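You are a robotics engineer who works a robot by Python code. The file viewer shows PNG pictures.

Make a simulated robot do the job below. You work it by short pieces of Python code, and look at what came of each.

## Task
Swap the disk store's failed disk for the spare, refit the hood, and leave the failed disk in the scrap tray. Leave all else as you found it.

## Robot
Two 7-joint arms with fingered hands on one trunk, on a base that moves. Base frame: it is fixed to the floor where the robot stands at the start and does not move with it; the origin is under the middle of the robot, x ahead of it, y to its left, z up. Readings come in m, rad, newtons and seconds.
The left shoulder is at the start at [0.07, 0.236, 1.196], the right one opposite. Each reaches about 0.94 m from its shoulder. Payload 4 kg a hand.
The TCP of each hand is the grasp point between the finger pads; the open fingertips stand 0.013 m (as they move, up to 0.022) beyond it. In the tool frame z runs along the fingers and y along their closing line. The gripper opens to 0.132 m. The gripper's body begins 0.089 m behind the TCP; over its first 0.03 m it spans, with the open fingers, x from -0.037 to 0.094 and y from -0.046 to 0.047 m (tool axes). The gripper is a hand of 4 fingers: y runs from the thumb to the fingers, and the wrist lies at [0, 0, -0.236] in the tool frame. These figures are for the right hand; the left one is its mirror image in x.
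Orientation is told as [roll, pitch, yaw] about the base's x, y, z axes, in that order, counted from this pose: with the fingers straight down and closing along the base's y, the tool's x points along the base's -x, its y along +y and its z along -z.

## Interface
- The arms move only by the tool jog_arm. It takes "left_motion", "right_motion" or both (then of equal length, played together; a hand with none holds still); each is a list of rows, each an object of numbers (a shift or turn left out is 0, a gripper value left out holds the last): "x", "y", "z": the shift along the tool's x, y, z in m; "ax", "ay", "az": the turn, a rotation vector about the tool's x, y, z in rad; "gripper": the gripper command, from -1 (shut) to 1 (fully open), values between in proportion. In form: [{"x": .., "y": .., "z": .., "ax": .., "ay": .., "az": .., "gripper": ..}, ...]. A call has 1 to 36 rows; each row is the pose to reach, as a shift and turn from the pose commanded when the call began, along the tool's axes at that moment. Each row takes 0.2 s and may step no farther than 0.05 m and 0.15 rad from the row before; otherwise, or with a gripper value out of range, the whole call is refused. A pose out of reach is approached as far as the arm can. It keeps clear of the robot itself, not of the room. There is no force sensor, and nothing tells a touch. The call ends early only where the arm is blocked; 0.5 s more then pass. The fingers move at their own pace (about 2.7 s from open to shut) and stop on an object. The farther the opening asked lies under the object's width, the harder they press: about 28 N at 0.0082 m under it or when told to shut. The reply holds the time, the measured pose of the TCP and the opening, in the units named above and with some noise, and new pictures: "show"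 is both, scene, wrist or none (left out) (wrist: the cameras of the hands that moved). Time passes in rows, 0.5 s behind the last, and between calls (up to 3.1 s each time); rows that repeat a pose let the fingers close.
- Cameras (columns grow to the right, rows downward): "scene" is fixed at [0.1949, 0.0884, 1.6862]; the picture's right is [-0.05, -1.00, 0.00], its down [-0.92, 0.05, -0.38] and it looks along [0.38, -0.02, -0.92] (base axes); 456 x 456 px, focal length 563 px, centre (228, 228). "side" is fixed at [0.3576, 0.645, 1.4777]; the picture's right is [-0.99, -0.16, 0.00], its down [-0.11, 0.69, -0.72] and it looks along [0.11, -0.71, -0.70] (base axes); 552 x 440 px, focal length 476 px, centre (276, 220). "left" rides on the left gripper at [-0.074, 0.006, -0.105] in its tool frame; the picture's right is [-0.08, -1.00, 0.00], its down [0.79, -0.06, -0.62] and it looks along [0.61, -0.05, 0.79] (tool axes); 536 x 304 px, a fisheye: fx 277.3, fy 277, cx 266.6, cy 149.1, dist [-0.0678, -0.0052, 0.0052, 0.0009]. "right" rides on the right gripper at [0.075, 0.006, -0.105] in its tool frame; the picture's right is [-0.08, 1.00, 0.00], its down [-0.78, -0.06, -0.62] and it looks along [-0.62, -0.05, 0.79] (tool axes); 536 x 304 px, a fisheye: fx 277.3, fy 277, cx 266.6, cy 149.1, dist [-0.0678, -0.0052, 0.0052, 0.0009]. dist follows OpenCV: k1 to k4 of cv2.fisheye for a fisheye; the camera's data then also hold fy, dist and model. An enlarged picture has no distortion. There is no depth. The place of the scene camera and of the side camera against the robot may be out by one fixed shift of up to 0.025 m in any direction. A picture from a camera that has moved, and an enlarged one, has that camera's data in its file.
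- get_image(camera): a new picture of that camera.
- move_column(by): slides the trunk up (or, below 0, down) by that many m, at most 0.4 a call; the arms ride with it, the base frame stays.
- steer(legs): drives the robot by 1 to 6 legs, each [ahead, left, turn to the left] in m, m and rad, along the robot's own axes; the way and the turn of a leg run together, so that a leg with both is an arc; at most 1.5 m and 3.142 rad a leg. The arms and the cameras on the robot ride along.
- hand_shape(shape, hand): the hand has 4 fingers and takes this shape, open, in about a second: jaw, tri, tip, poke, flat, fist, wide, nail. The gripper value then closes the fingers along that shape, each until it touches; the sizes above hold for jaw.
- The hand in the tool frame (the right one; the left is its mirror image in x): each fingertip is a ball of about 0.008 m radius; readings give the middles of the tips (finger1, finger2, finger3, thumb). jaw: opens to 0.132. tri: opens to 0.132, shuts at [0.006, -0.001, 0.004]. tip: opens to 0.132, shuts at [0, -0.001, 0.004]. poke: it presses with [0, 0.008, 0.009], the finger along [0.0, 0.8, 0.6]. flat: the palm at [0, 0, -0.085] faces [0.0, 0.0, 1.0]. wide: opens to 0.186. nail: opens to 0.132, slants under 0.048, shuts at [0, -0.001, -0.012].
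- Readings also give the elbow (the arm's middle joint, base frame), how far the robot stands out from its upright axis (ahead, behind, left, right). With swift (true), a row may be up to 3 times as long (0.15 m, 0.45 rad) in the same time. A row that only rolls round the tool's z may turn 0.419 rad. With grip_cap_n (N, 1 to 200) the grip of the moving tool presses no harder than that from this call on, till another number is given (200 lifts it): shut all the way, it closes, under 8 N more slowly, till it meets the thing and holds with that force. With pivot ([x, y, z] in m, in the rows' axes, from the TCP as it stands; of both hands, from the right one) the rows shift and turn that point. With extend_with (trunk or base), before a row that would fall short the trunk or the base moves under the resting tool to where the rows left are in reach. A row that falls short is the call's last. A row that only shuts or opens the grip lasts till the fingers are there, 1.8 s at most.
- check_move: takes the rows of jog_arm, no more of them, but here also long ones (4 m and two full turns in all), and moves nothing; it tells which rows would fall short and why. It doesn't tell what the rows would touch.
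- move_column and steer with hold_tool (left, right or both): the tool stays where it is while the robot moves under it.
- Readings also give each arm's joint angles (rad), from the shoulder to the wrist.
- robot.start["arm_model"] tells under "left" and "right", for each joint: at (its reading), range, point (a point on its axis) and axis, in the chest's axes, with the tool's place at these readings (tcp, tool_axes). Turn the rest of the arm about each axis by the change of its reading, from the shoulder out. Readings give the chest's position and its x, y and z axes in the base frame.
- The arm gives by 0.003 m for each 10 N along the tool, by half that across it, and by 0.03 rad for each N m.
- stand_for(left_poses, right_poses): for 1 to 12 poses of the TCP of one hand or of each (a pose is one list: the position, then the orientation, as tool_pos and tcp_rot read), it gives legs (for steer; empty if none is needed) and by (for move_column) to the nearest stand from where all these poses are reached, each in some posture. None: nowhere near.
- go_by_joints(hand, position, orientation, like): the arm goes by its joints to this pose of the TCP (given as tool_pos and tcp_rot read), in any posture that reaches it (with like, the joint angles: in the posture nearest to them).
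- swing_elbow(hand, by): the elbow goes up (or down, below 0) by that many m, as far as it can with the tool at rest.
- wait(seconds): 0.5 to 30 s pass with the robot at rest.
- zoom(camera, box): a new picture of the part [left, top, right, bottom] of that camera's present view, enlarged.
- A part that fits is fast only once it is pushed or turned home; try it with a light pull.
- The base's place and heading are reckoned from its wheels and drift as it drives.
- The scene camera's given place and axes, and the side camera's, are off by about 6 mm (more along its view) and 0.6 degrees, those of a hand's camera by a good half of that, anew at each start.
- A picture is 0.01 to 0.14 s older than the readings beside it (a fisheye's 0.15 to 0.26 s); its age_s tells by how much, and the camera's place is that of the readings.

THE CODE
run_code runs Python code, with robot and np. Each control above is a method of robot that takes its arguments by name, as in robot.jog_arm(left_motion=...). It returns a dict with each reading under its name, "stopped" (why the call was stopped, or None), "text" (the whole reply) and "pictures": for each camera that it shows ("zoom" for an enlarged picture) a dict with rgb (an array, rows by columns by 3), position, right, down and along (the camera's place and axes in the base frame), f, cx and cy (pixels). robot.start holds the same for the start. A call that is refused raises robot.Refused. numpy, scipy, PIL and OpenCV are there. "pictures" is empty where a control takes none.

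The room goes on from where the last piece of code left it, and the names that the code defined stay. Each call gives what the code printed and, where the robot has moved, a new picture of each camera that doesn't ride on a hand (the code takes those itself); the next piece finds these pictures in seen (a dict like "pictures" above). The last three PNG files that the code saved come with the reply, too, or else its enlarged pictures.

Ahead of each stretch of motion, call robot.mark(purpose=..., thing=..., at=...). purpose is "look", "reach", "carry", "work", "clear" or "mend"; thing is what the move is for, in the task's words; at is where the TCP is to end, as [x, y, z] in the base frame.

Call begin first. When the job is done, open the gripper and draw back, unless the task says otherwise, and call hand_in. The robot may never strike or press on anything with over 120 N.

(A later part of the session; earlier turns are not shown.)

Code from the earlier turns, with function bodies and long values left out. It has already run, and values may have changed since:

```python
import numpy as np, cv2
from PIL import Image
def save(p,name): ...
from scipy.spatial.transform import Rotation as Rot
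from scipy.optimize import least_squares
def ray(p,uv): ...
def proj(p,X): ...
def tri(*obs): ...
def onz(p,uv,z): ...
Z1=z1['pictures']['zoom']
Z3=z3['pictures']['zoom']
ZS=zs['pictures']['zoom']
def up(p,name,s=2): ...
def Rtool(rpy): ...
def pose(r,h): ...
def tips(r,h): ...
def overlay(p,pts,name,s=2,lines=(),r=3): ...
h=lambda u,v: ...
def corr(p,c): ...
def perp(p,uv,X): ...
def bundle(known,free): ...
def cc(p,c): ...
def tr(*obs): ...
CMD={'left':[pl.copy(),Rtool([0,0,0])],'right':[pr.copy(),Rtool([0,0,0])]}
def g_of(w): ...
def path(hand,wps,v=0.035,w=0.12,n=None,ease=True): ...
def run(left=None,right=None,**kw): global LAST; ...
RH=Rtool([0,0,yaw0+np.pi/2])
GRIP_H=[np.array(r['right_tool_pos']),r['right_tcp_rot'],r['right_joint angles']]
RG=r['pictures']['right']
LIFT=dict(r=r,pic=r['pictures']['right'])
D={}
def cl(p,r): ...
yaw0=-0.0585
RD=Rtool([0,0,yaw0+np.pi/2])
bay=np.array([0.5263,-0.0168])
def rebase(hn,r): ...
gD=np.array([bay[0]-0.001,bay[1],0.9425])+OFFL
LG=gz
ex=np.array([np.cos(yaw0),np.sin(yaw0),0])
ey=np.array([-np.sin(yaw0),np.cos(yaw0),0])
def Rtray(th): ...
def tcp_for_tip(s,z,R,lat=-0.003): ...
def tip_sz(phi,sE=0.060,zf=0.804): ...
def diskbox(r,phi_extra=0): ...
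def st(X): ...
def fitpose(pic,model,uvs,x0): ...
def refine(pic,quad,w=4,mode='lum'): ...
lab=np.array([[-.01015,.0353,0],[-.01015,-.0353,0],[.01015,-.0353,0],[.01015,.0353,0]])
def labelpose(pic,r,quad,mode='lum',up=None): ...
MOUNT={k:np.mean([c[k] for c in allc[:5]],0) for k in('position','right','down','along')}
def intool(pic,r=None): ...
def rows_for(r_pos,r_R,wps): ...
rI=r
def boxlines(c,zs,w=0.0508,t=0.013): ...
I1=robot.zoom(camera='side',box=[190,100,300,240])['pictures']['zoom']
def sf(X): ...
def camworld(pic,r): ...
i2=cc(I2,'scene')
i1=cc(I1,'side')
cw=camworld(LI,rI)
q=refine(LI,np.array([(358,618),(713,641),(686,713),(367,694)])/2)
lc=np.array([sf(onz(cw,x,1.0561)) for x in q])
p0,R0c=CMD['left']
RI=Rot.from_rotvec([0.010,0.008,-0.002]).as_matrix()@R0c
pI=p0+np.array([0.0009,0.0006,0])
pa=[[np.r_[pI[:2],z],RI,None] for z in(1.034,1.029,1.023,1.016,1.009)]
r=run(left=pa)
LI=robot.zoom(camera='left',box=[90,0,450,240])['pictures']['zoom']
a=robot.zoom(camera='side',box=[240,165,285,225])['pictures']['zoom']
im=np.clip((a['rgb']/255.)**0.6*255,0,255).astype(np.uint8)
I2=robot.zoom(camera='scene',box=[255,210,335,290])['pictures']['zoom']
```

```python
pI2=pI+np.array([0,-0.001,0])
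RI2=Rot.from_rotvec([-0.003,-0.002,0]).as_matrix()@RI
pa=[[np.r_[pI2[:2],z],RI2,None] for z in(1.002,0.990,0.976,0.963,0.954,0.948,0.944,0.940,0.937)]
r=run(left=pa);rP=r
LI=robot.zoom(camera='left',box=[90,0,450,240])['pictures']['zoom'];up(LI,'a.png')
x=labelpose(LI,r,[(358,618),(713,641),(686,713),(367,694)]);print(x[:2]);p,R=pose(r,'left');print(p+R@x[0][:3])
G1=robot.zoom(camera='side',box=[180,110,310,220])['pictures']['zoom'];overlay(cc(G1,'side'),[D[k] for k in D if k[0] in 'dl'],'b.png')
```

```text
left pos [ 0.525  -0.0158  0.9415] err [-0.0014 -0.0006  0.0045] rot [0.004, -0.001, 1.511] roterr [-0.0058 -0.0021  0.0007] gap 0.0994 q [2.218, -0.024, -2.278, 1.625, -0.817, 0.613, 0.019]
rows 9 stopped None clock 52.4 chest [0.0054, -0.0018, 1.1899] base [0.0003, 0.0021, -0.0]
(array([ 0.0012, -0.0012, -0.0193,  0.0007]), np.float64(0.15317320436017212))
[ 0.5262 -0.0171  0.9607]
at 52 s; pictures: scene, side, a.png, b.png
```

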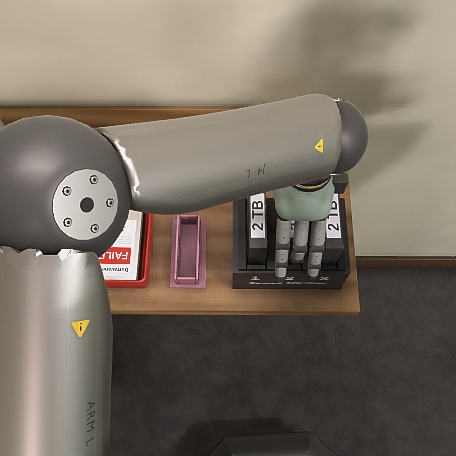

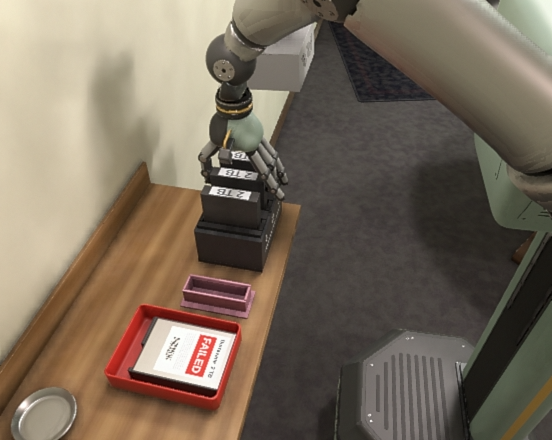

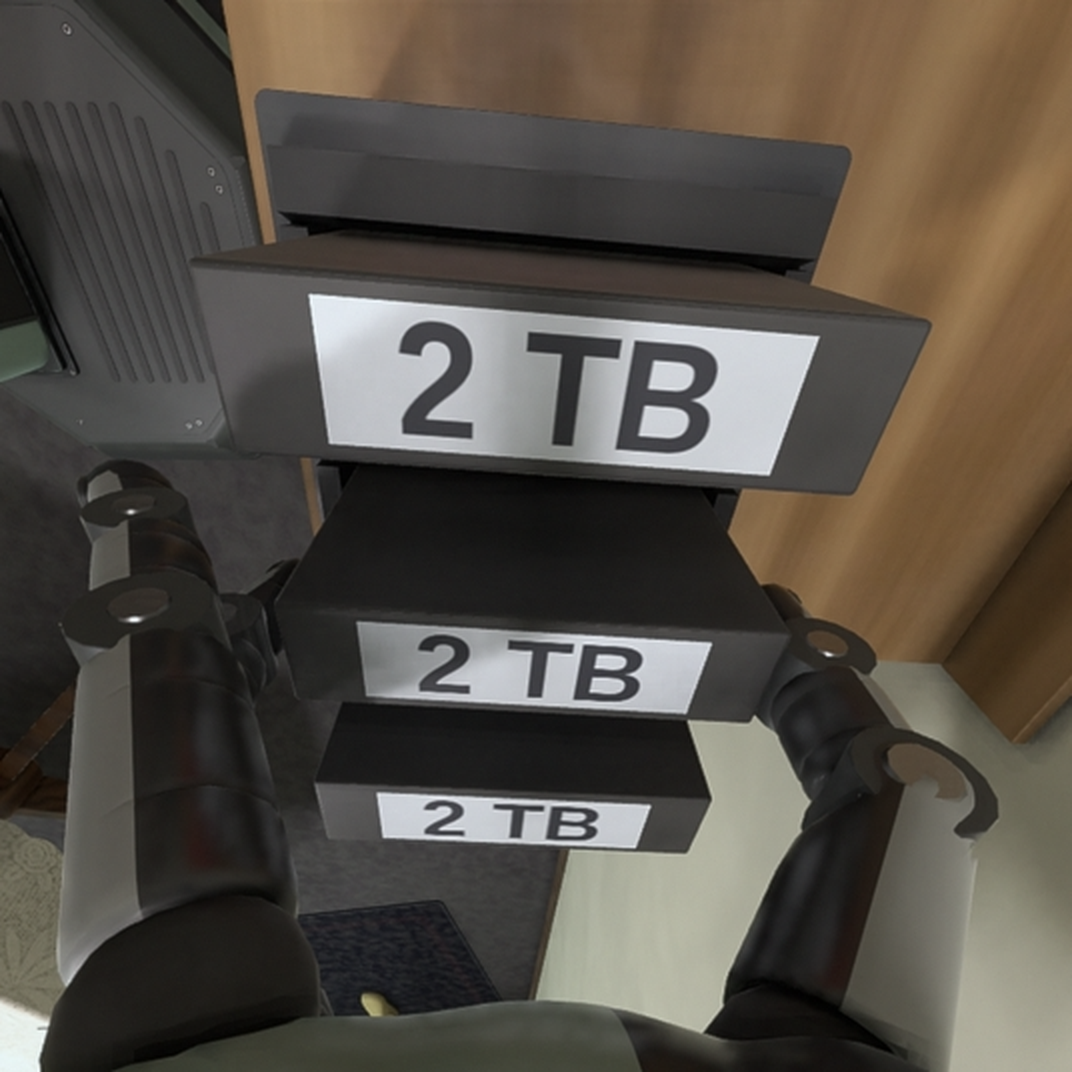

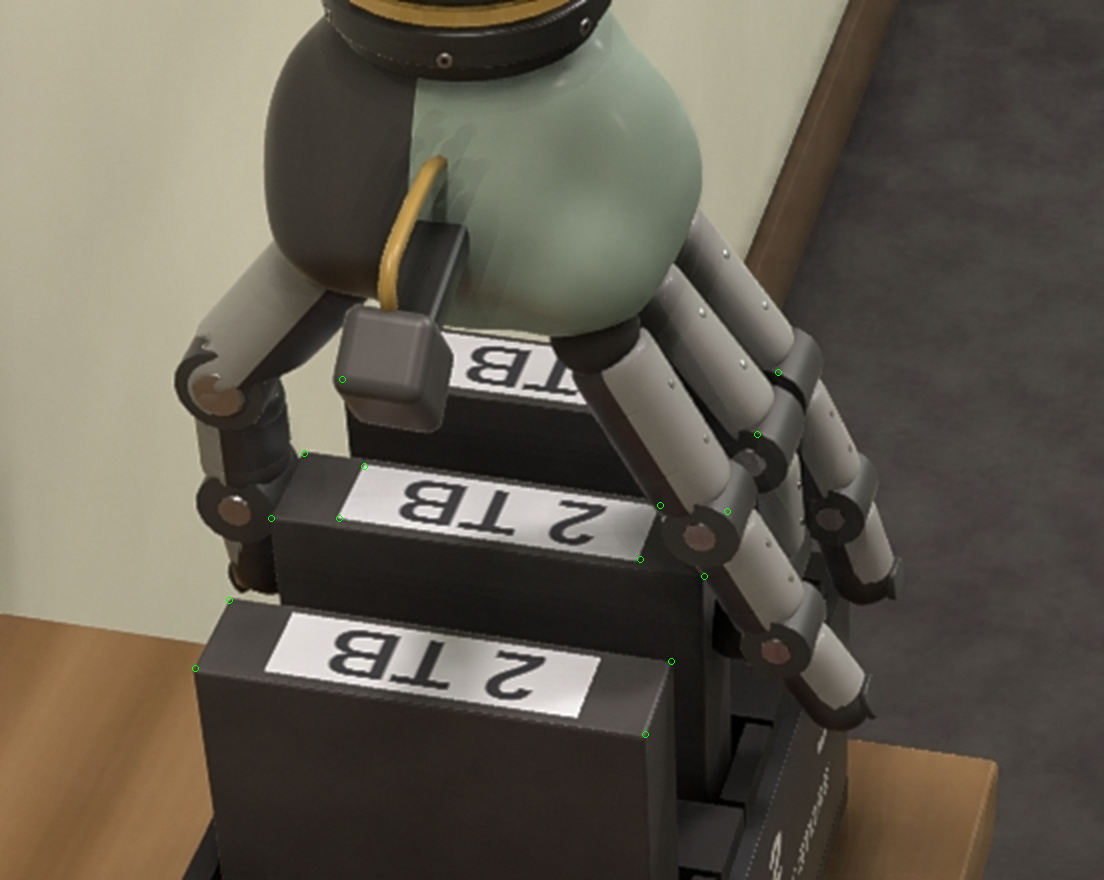

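```python
def heights(pic,quads,modes=('lum','lum','lum')):
    c=intool(pic);qs=[refine(pic,np.array(q)/2,w=5,mode=m) for q,m in zip(quads,modes)]
    def f(x):
        Rm=Rot.from_rotvec(x[3:6]).as_matrix();o=[]
        for i,q in enumerate(qs):
            off=np.array([(i-1)*0.054,0,0.])+(x[6:9] if i==1 else 0)
            o.append((proj(c,x[:3]+(lab+off)@Rm.T)-q).ravel())
        return np.concatenate(o)
    s=least_squares(f,np.r_[0,0,-0.02,np.zeros(6)]);return s.x[:3],'mid disk offset',s.x[6:9],np.abs(s.fun).max()
print('failed',heights(LG,[[(311,308),(817,350),(768,486),(330,455)],[(356,627),(710,647),(687,716),(366,701)],[(377,795),(648,807),(636,850),(382,840)]],('lum','red','lum')))
Q=[[(308,293),(820,337),(772,475),(328,443)],[(357,621),(713,643),(686,714),(366,696)],[(378,792),(651,805),(638,848),(383,838)]]
print('spare pressed',heights(LI,Q))
SQ=[(340,518),(364,465),(660,505),(641,560)]
print(refine(G1,np.array(SQ)/2)*2)
pa=[[np.r_[pI2[:2],z],RI2,None] for z in(0.942,0.9455)]
r=run(left=pa)
LI=robot.zoom(camera='left',box=[90,0,450,240])['pictures']['zoom'];up(LI,'a.png')
print('spare pulled',heights(LI,Q))
G1=robot.zoom(camera='side',box=[180,110,310,220])['pictures']['zoom'];print(refine(G1,np.array(SQ)/2)*2)
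```

```text
failed (array([ 0.002 , -0.0006, -0.0196]), 'mid disk offset', array([ 0.0004, -0.    ,  0.0002]), np.float64(0.32411453585976346))
spare pressed (array([ 0.0004, -0.0006, -0.0195]), 'mid disk offset', array([ 0.0009, -0.0006,  0.0003]), np.float64(0.4288430980334681))
[[337.3877 518.0354]
 [364.1787 464.2665]
 [659.2362 506.1428]
 [637.2192 561.1789]]
left pos [ 0.5252 -0.0159  0.9435] err [-0.0012 -0.0007 -0.002 ] rot [0.007, -0.001, 1.509] roterr [-0.0056  0.0009 -0.0013] gap 0.0995 q [2.225, -0.021, -2.274, 1.63, -0.82, 0.616, 0.021]
rows 2 stopped None clock 52.9 chest [0.0057, -0.0016, 1.1896] base [0.0003, 0.0021, -0.0]
spare pulled (array([ 0.0008, -0.0008, -0.0192]), 'mid disk offset', array([ 0.0004, -0.    ,  0.0002]), np.float64(0.42749015182545236))
[[338.5414 519.1506]
 [365.0705 465.3595]
 [660.935  507.0579]
 [638.6521 562.1736]]
at 53 s; pictures: scene, side, a.png
```

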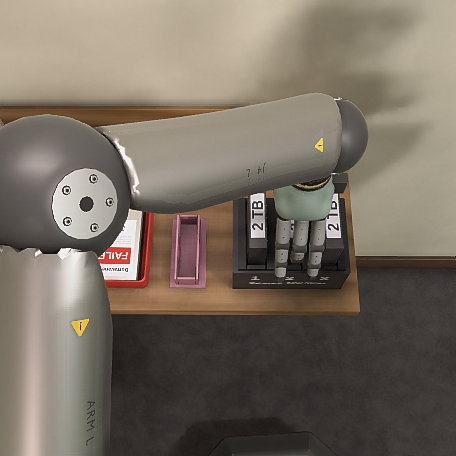

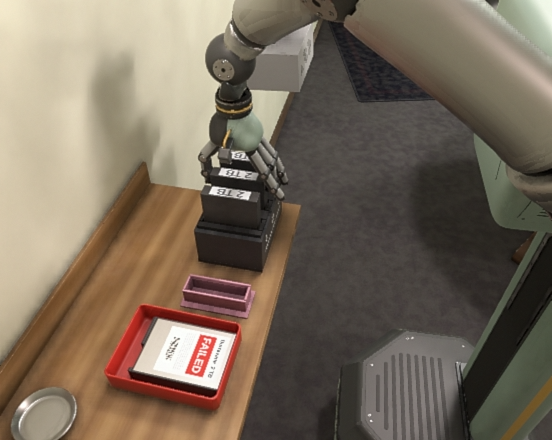

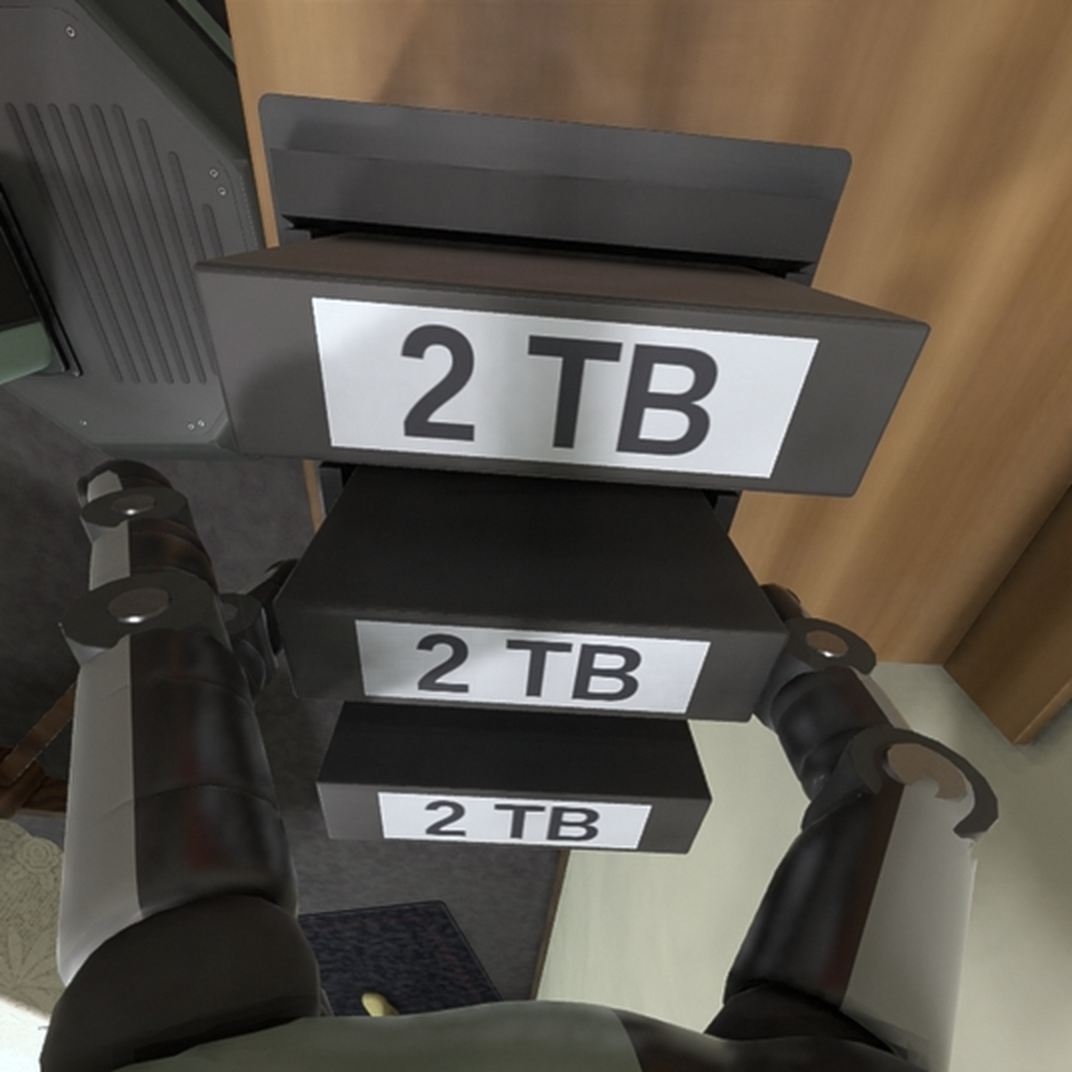

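```python
Za=robot.zoom(camera='scene',box=[220,130,400,310])['pictures']['zoom'];Zb=robot.zoom(camera='side',box=[150,60,350,280])['pictures']['zoom']
HX,HY,HZ=0.064,0.090,0.0795
HM=dict(FL=[HX,HY,0],FR=[HX,-HY,0],NL=[-HX,HY,0],NR=[-HX,-HY,0],bFL=[HX,HY,-HZ],bFR=[HX,-HY,-HZ],bNL=[-HX,HY,-HZ],bNR=[-HX,-HY,-HZ])
def hoodfit(obs,x0):
    def f(x):
        Rm=Rot.from_euler('xyz',x[3:]).as_matrix()
        return np.concatenate([perp(cc(p,c),uv,x[:3]+Rm@np.array(HM[k])) for c,p,k,uv in obs])*1000
    s=least_squares(f,x0);return s.x,np.abs(s.fun).max()
ob0=[('scene',Z1,k,uv) for k,uv in dict(FL=(40,42),FR=(404,43),NL=(38,285),NR=(424,287),bNL=(38,340),bNR=(389,341)).items()]+[('side',Z3,k,uv) for k,uv in dict(FL=(173,151),FR=(241,21),NL=(333,174),NR=(382,39),bNL=(334,246)).items()]
h0,e=hoodfit(ob0,[0.526,-0.017,0.967,0,0,yaw0]);print('seated',h0,e)
ob1=[('scene',Za,k,uv) for k,uv in dict(FL=(34,11),FR=(391,12),NL=(33,235),NR=(419,237),bNL=(33,306),bNR=(383,306)).items()]+[('side',Zb,k,uv) for k,uv in dict(FL=(141,161),NL=(303,171),NR=(350,57),bFL=(160,241),bNL=(310,255)).items()]
h1,e=hoodfit(ob1,[0.526,-0.017,1.08,0,0,yaw0]);print('lifted',h1,e)
print(LIFT['r']['right_tool_pos'],LIFT['r']['right_tcp_rot'],GRIP_H)
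gr=robot.get_image(camera='right')['pictures']['right']
d=np.abs(gr['rgb'].astype(float)-LIFT['pic']['rgb'])
Image.fromarray(np.vstack([gr['rgb'],LIFT['pic']['rgb'],RG['rgb']])).save('a.png')
```

```text
seated [ 0.5264 -0.0167  0.967   0.002   0.0029 -0.0597] 1.0656383677674075
lifted [ 0.5204 -0.0168  1.0904  0.0044  0.0669 -0.0565] 1.0806521973333316
[0.5263, -0.0142, 1.1048] [-0.003, 0.001, 1.51] [array([ 0.5269, -0.0152,  0.9915]), [-0.001, 0.003, 1.508], [2.224, 0.117, -2.135, 1.66, -1.04, 0.597, 0.012]]
at 53 s; pictures: a.png
```

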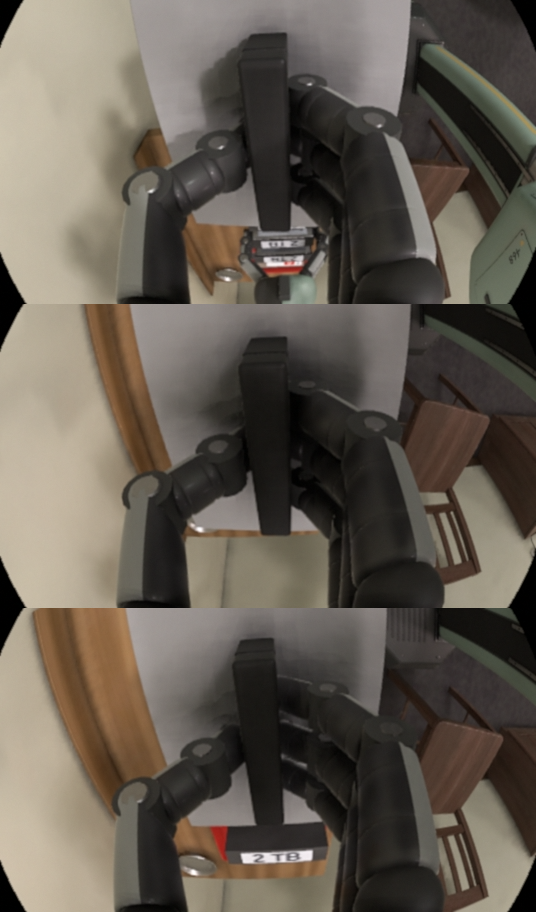

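```python
def T4(p,R):M=np.eye(4);M[:3,:3]=R;M[:3,3]=p;return M
def Th(x):return T4(x[:3],Rot.from_euler('xyz',x[3:]).as_matrix())
HinH=np.linalg.inv(T4(*pose(LIFT['r'],'right')))@Th(h1)
def hand_for(dz):
    M=Th(h0+[0,0,dz,0,0,0])@np.linalg.inv(HinH);return M[:3,3],M[:3,:3]
print(hand_for(0),Rot.from_matrix(hand_for(0)[1]@np.diag([-1,1,-1.])).as_euler('xyz'))
robot.mark(purpose='clear',thing='spare disk',at=[0.58,0.32,1.12])
pz=np.r_[pI2[:2],0.9425]
pl_=[[pz,RI2,g_of(0.122)],[pz,RI2,None]]
sv=CMD['left'];CMD['left']=[pz,RI2]
pl_+=path('left',[(pz+[0,0,0.055],RI2),([0.535,0.06,1.06],RD),([0.58,0.32,1.12],Rtool([0,0,1.2]))],v=0.04)
CMD['left']=sv
pl_[7][2]=1
print(len(pl_),robot.check_move(left_motion=rows_for(*CMD['left'],pl_))['text'])
r=run(left=pl_)
C1=robot.zoom(camera='side',box=[170,150,310,290])['pictures']['zoom'];overlay(cc(C1,'side'),[D[k] for k in D],'b.png')
C2=robot.zoom(camera='scene',box=[225,165,365,305])['pictures']['zoom'];overlay(cc(C2,'scene'),[D[k] for k in D],'c.png')
```

```text
(array([ 0.5313, -0.0141,  0.9818]), array([[-0.064 , -0.9957,  0.0666],
       [-0.9979,  0.0636, -0.0074],
       [ 0.0032, -0.0669, -0.9978]])) [-0.067   0.0032  1.5068]
15 every row is in reach
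left fingertips at the last pose, as now bent (base frame): [[0.509, 0.372, 1.116], [0.528, 0.34, 1.113], [0.496, 0.328, 1.114], [0.632, 0.3, 1.115]]
left pos [0.5793 0.3203 1.1195] err [-0.0007  0.0003 -0.0005] rot [-0.002, 0.006, 1.2] roterr [-0.0063  0.0003  0.    ] gap 0.1314 q [2.536, 0.466, -2.578, 1.443, -1.264, 0.871, -1.267]
rows 15 stopped None clock 56.5 chest [0.0044, -0.0008, 1.1912] base [0.0003, 0.0021, -0.0]
at 57 s; pictures: scene, side, b.png, c.png
```

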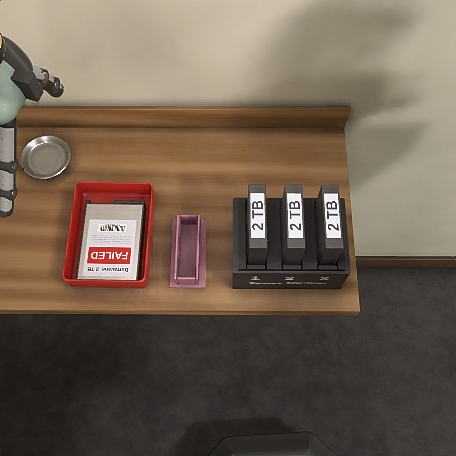

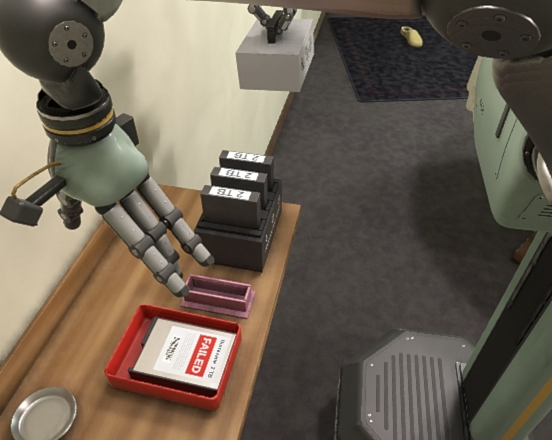

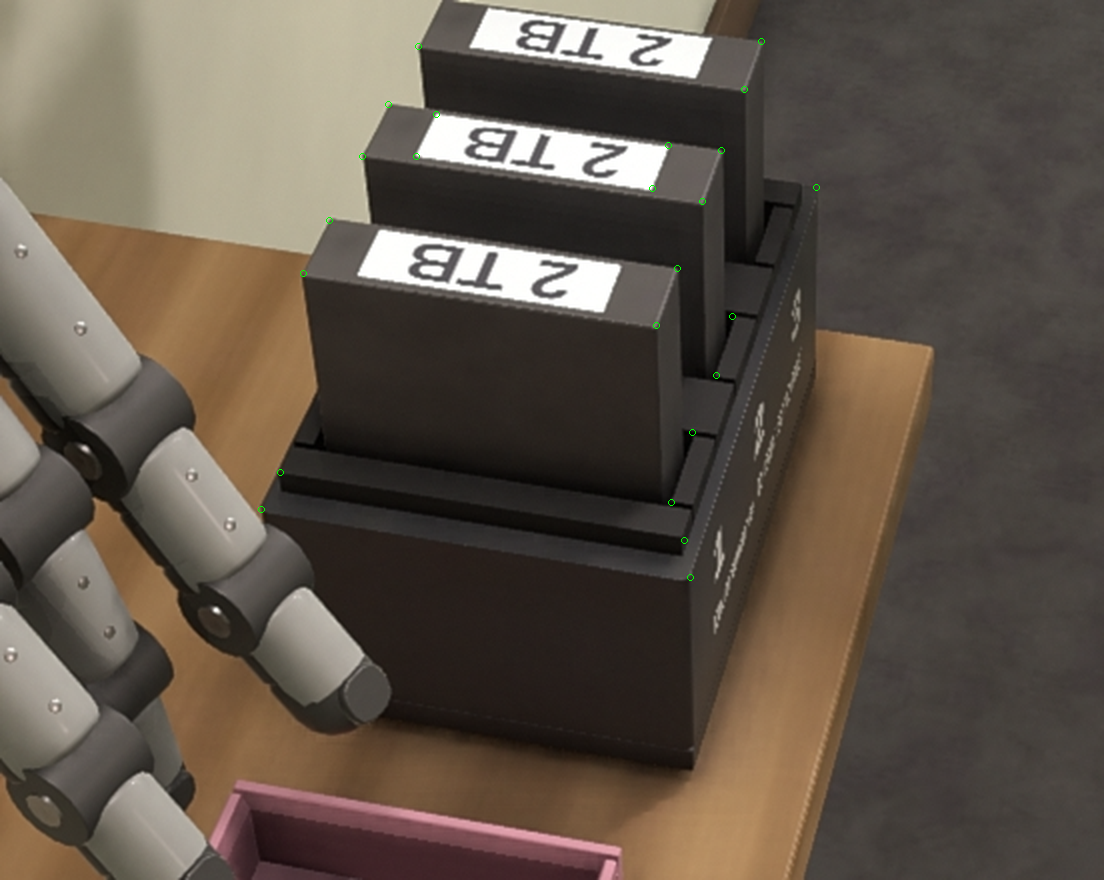

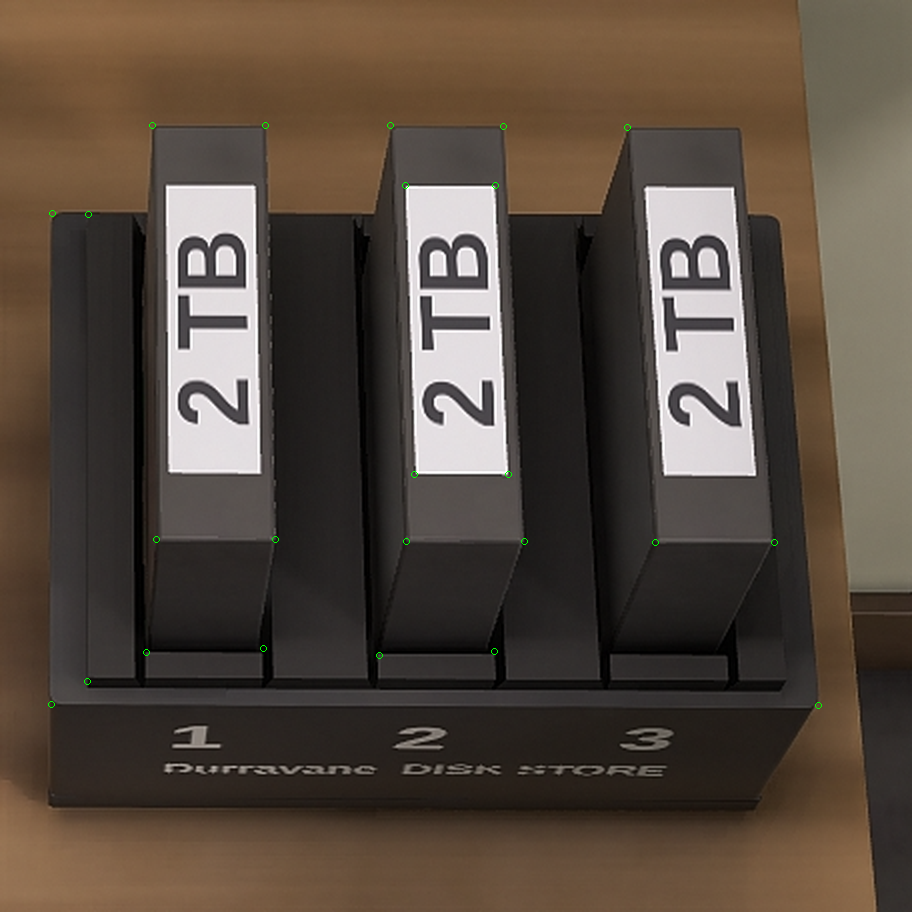

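```python
pS,RSeat=hand_for(0)
robot.mark(purpose='carry',thing='hood',at=list(pS))
pa=path('right',[(pS+[-0.003,-0.06,0.118],RSeat),(pS+[0,0,0.098],RSeat)],v=0.035,ease=True)
sv=CMD['right'];CMD['right']=[pa[-1][0],RSeat]
pa+=[[pS+[0,0,z],RSeat,None] for z in(0.085,0.067,0.048,0.032,0.023,0.02)]
CMD['right']=sv
r=run(right=pa);rH=r
E1=robot.zoom(camera='side',box=[175,125,305,275])['pictures']['zoom']
E2=robot.zoom(camera='scene',box=[222,155,372,305])['pictures']['zoom']
def hoodpts(x):return np.array([x[:3]+Rot.from_euler('xyz',x[3:]).as_matrix()@np.array(v) for v in HM.values()])
overlay(cc(E1,'side'),hoodpts(h0+[0,0,0.02,0,0,0]),'a.png');overlay(cc(E2,'scene'),hoodpts(h0+[0,0,0.02,0,0,0]),'b.png')
for E,c in((E1,'side'),(E2,'scene')):print(dict(zip(HM,(proj(cc(E,c),hoodpts(h0+[0,0,0.02,0,0,0]))*2).round(0).tolist())))
```

```text
right pos [ 0.5298 -0.0144  1.0024] err [-0.0015 -0.0003  0.0006] rot [-0.066, 0.006, 1.507] roterr [-0.0028  0.0012  0.0002] gap 0.0035 q [2.241, 0.129, -2.089, 1.682, -1.086, 0.546, 0.023]
rows 18 stopped None clock 61.1 chest [0.0052, 0.0018, 1.1894] base [0.0003, 0.0021, -0.0]
{'FL': [238.0, 377.0], 'FR': [426.0, 35.0], 'NL': [673.0, 441.0], 'NR': [804.0, 83.0], 'bFL': [271.0, 577.0], 'bFR': [444.0, 228.0], 'bNL': [679.0, 641.0], 'bNR': [801.0, 277.0]}
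{'FL': [67.0, 75.0], 'FR': [822.0, 79.0], 'NL': [65.0, 577.0], 'NR': [869.0, 582.0], 'bFL': [65.0, 224.0], 'bFR': [758.0, 228.0], 'bNL': [63.0, 692.0], 'bNR': [797.0, 696.0]}
at 61 s; pictures: scene, side, a.png, b.png
```

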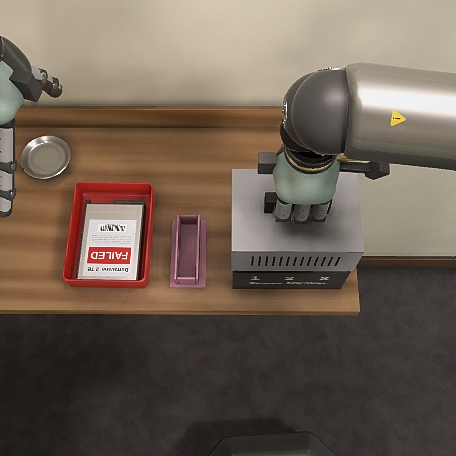

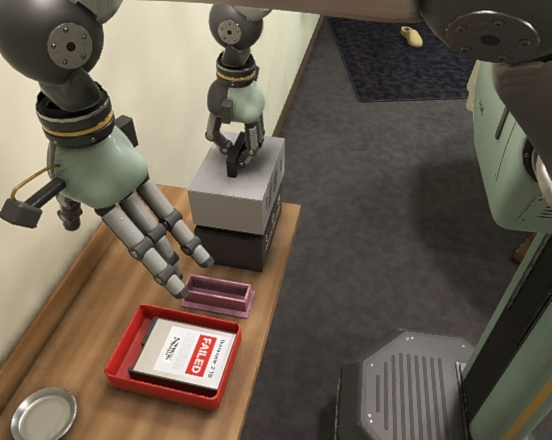

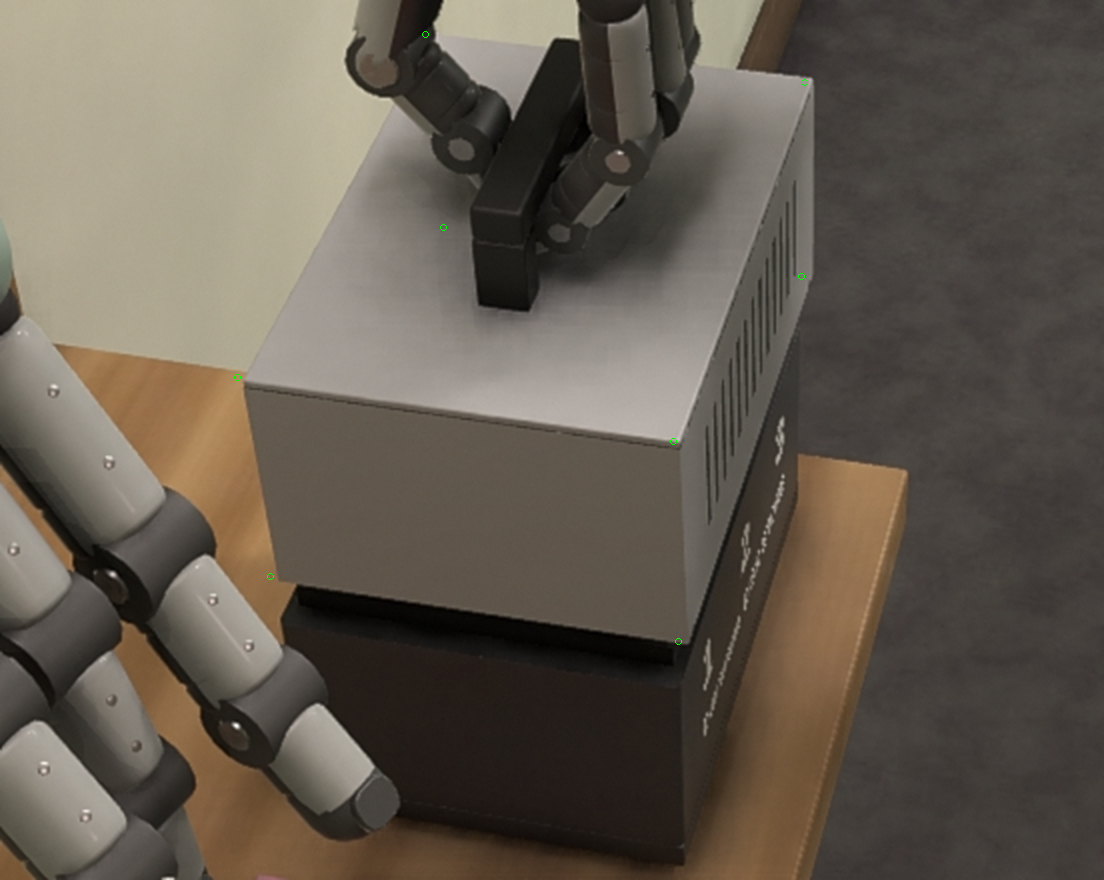

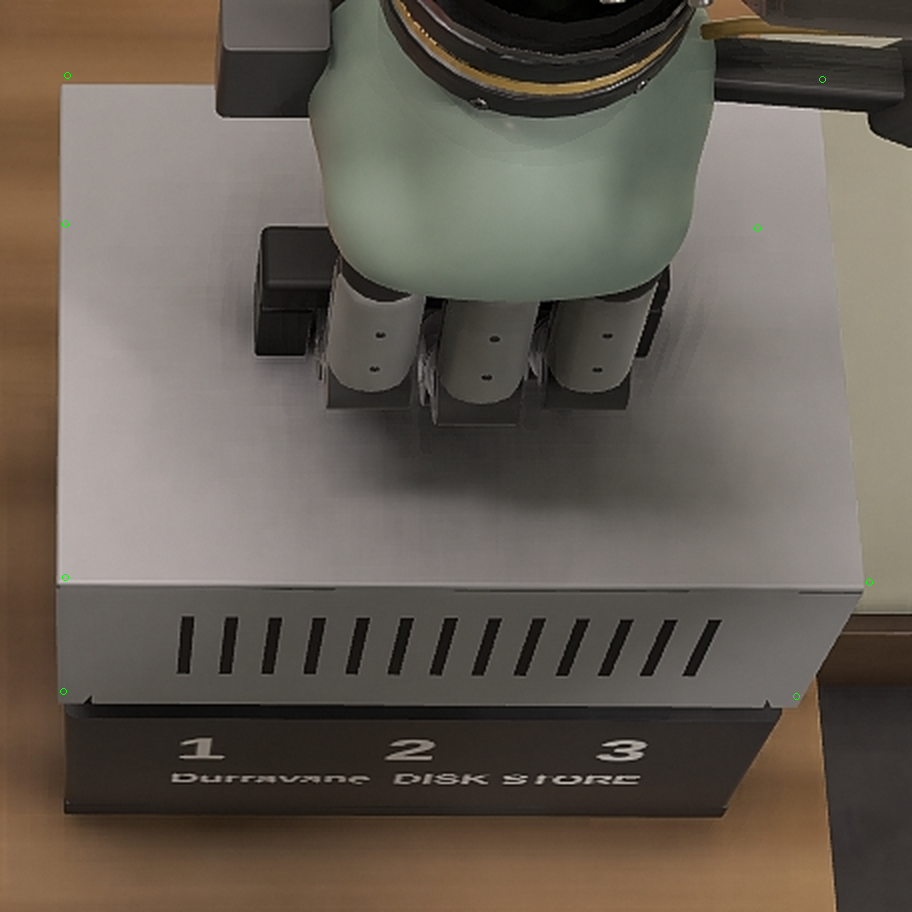

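```python
ob2=[('scene',E2,k,h(*uv)) for k,uv in dict(FL=(62,85),NL=(56,585),NR=(863,591),bNL=(58,704),bNR=(797,707)).items()]+[('side',E1,k,h(*uv)) for k,uv in dict(FL=(243,382),NL=(679,444),NR=(813,78),bFL=(278,581),bNL=(687,644),bNR=(811,277)).items()]
h2,e=hoodfit(ob2,h0);print(h2,e,h2-h0)
b2=Th(h2)@[0,0,-HZ,1];b0=Th(h0)@[0,0,-HZ,1];print('bottom',b2-b0)
dxy=-(b2-b0)[:2]
Rc=Rot.from_rotvec([0,0,-(h2-h0)[5]]).as_matrix()@RSeat
pS2=pS+np.r_[dxy,0]
dz=0.02-(b2-b0)[2]
pa=[[pS2+[0,0,z+dz],Rc,None] for z in(0.017,0.013,0.008,0.003,-0.001)]
print(pS2,dz)
r=run(right=pa);rH=r
E1=robot.zoom(camera='side',box=[175,125,305,275])['pictures']['zoom']
E2=robot.zoom(camera='scene',box=[222,155,372,305])['pictures']['zoom']
overlay(cc(E1,'side'),hoodpts(h0),'a.png');overlay(cc(E2,'scene'),hoodpts(h0),'b.png')
```

```text
[ 0.5239 -0.0149  0.9881 -0.0068  0.0126 -0.0641] 0.6876664428656643 [-0.0025  0.0018  0.0211 -0.0088  0.0097 -0.0044]
bottom [-0.0033  0.0011  0.0211  0.    ]
[ 0.5346 -0.0152  0.9818] -0.0010852496018242293
right pos [ 0.5324 -0.0137  0.9812] err [-0.0022  0.0015  0.0015] rot [-0.066, 0.006, 1.507] roterr [-0.0028  0.0012 -0.0042] gap 0.0034 q [2.201, 0.126, -2.105, 1.682, -1.068, 0.506, 0.024]
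rows 5 stopped None clock 62.6 chest [0.0049, 0.0018, 1.1894] base [0.0003, 0.0021, -0.0]
at 63 s; pictures: scene, side, a.png, b.png
```

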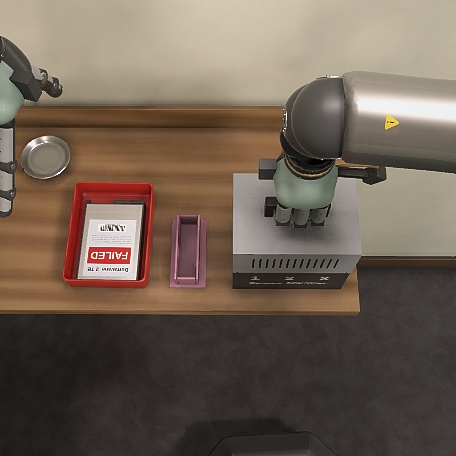

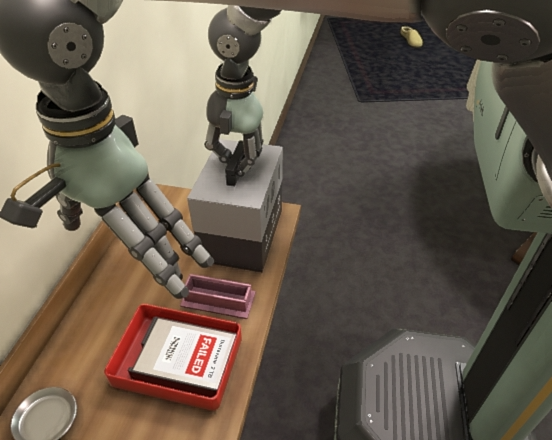

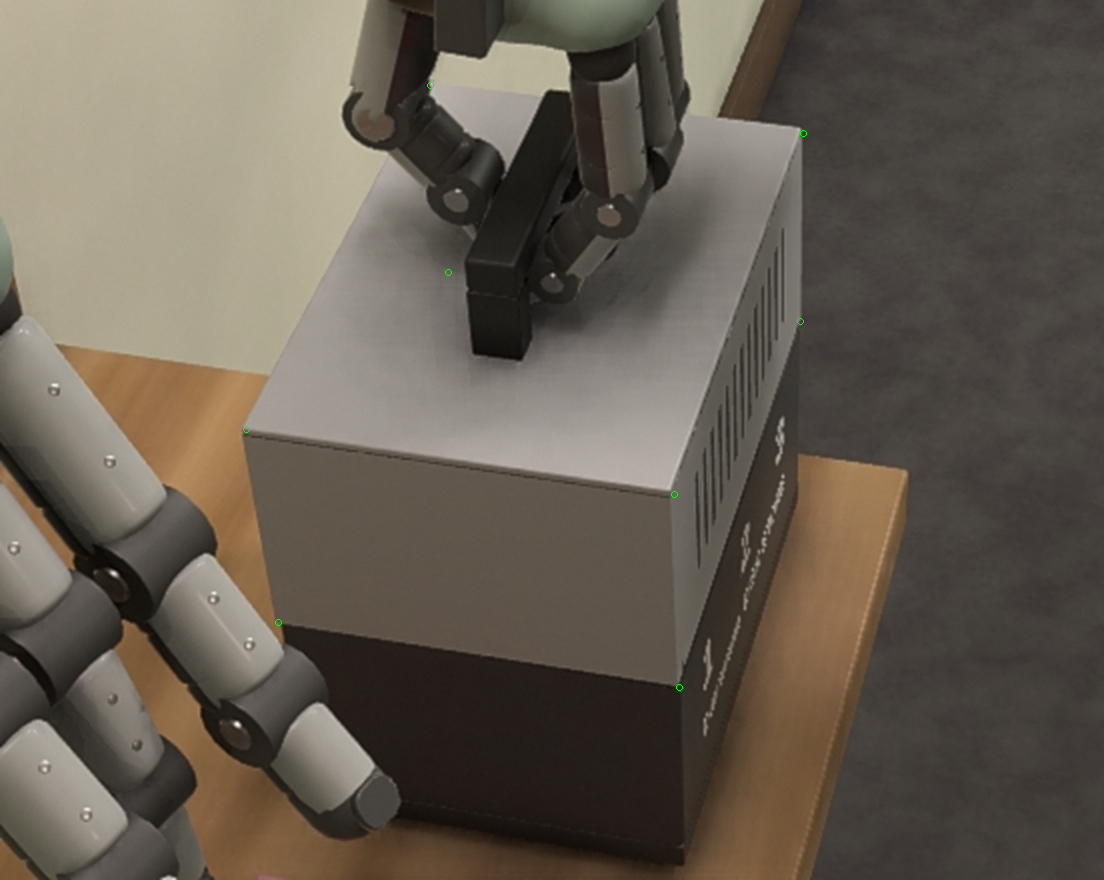

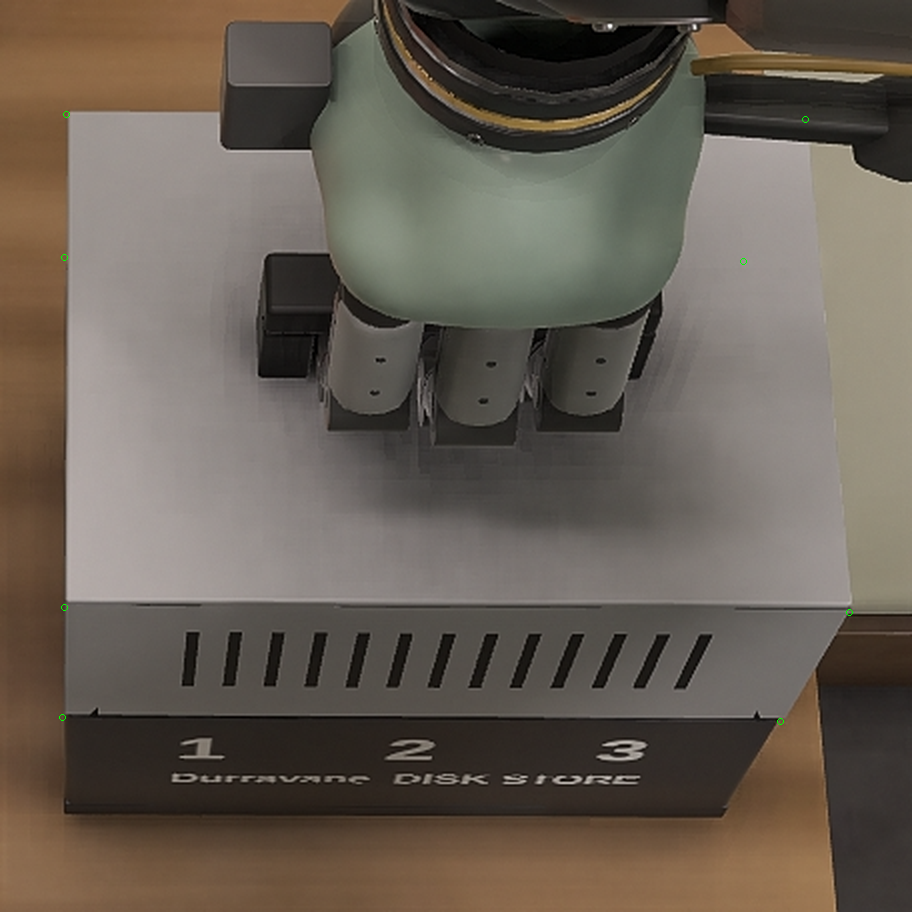

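```python
p0,R0c=CMD['right']
robot.mark(purpose='clear',thing='hood',at=[0.53,-0.24,1.12])
pa=[[p0+[-0.001,0,0.0015],R0c,g_of(0.07)],[p0+[-0.002,0,0.002],R0c,None],[p0+[-0.003,0,0.004],R0c,None],[p0+[-0.004,0,0.007],R0c,None],[p0+[-0.005,0,0.010],R0c,None],[p0+[-0.005,0,0.016],R0c,None]]
sv=CMD['right'];CMD['right']=[pa[-1][0],R0c]
p2=path('right',[([0.528,-0.016,1.045],RH),([0.53,-0.10,1.10],RH),([0.53,-0.26,1.12],RH)],v=0.04)
CMD['right']=sv
p2[2][2]=1
r=run(right=pa+p2)
E1=robot.zoom(camera='side',box=[150,130,320,330])['pictures']['zoom']
E2=robot.zoom(camera='scene',box=[220,160,372,312])['pictures']['zoom']
Image.fromarray(np.hstack([Z1['rgb'],E2['rgb']])).resize((1368,684),Image.LANCZOS).save('a.png')
Image.fromarray(np.hstack([Z3['rgb'],E1['rgb']])).resize((1656,660),Image.LANCZOS).save('b.png')
E3=robot.zoom(camera='scene',box=[0,100,228,328])['pictures']['zoom']
Image.fromarray(np.hstack([ZS['rgb'],E3['rgb']])).resize((1368,684),Image.LANCZOS).save('c.png')
```

```text
right pos [ 0.5269 -0.2595  1.1221] err [-0.0031  0.0005  0.0021] rot [0.003, -0.002, 1.516] roterr [0.0022 0.0029 0.0032] gap 0.1319 q [2.601, 0.517, -2.421, 1.693, -1.276, 0.815, -0.599]
rows 16 stopped None clock 66.6 chest [0.0044, 0.0012, 1.1899] base [0.0003, 0.0021, -0.0]
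at 67 s; pictures: scene, side, a.png, b.png, c.png
```

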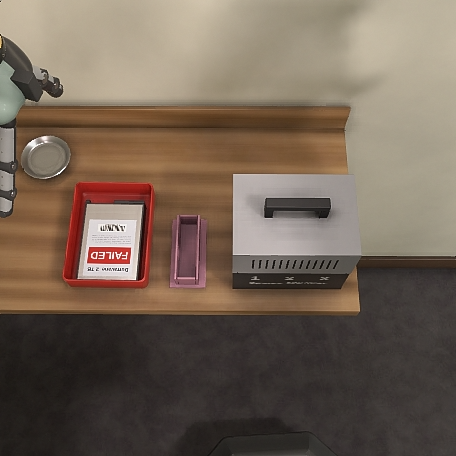

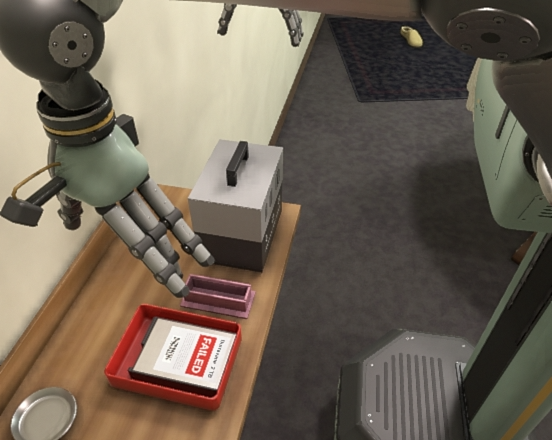

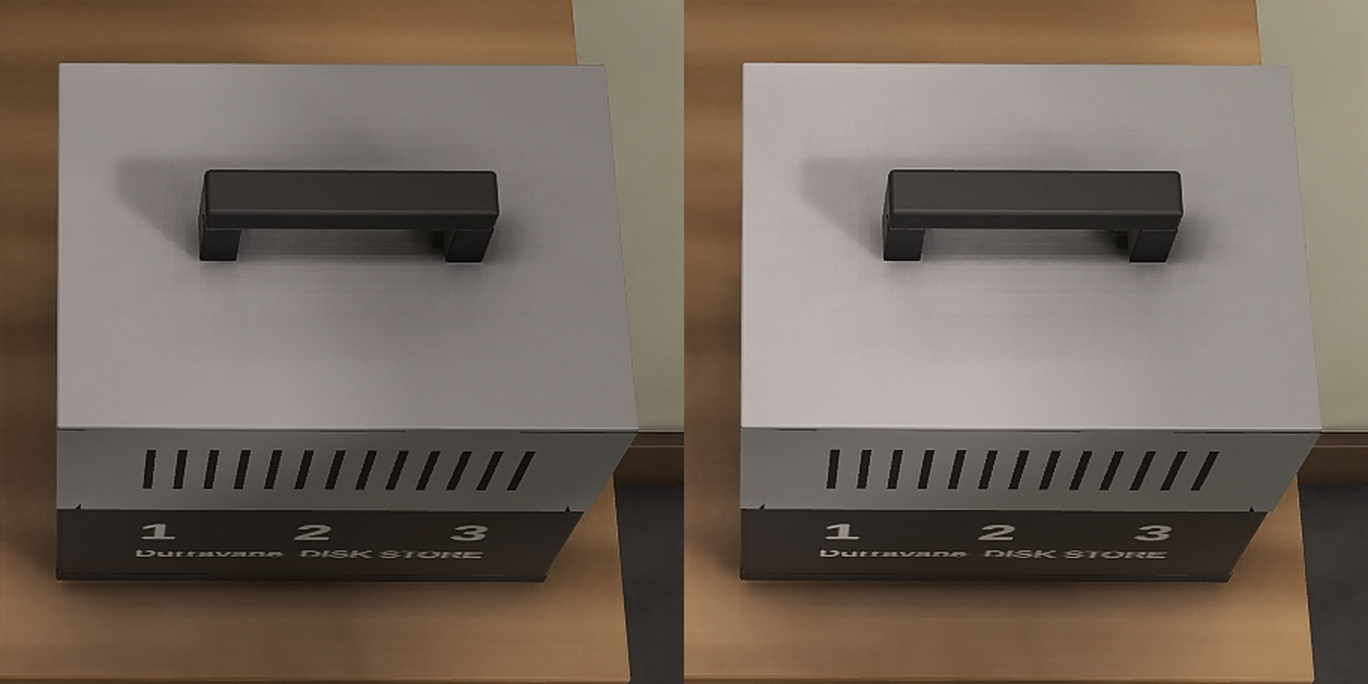

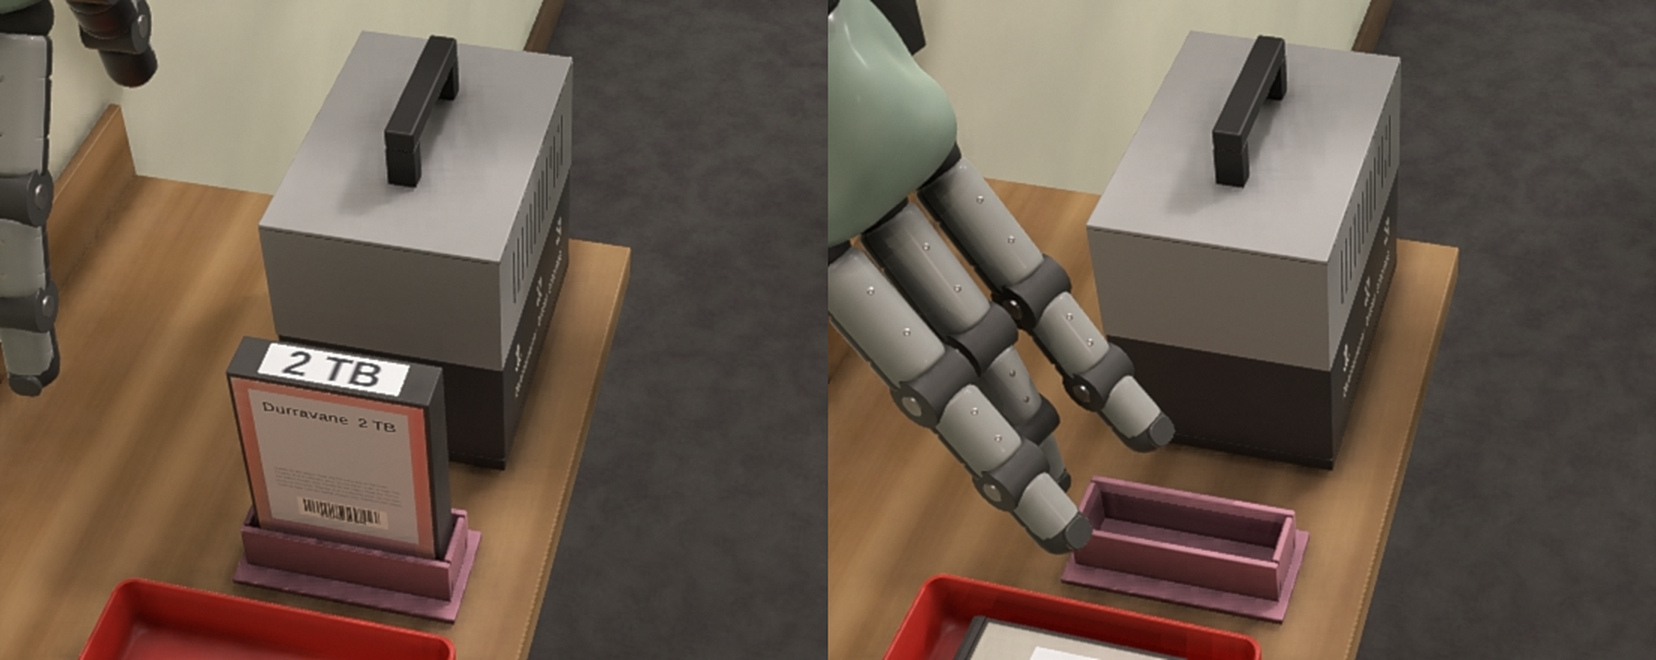

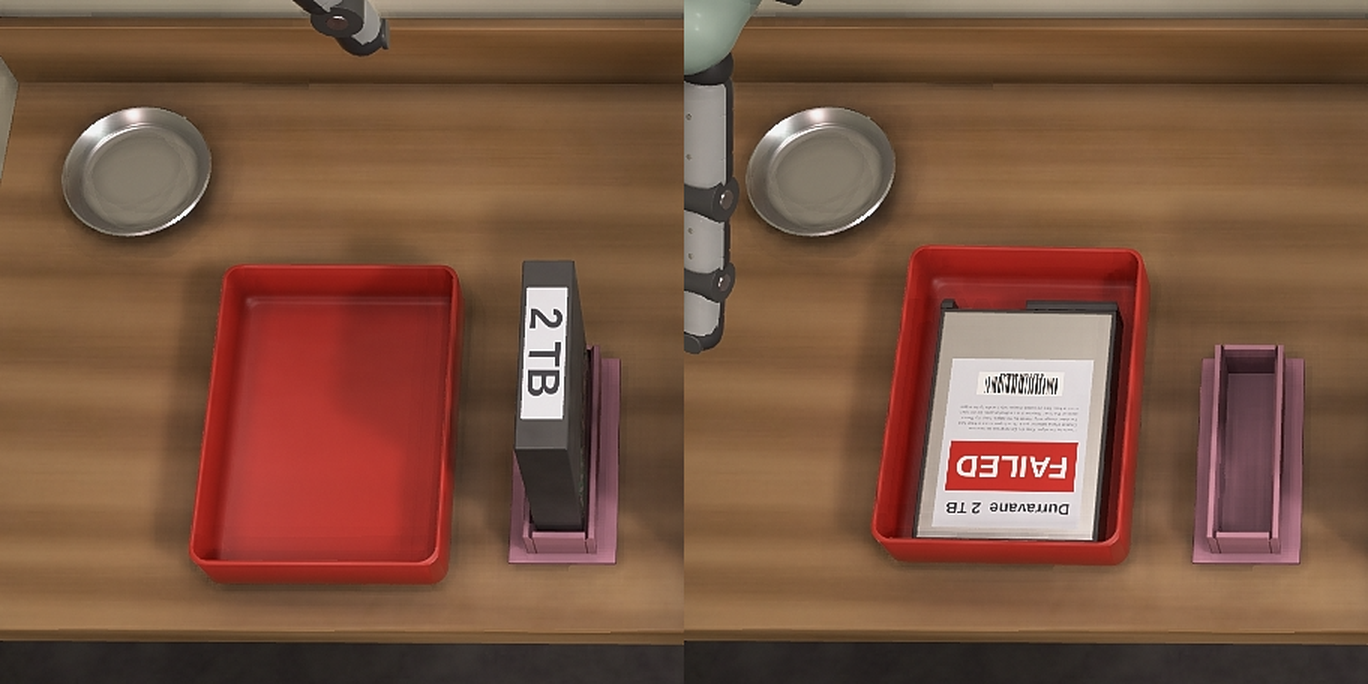

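Request:
hand_in()

```text
Handed in.
```

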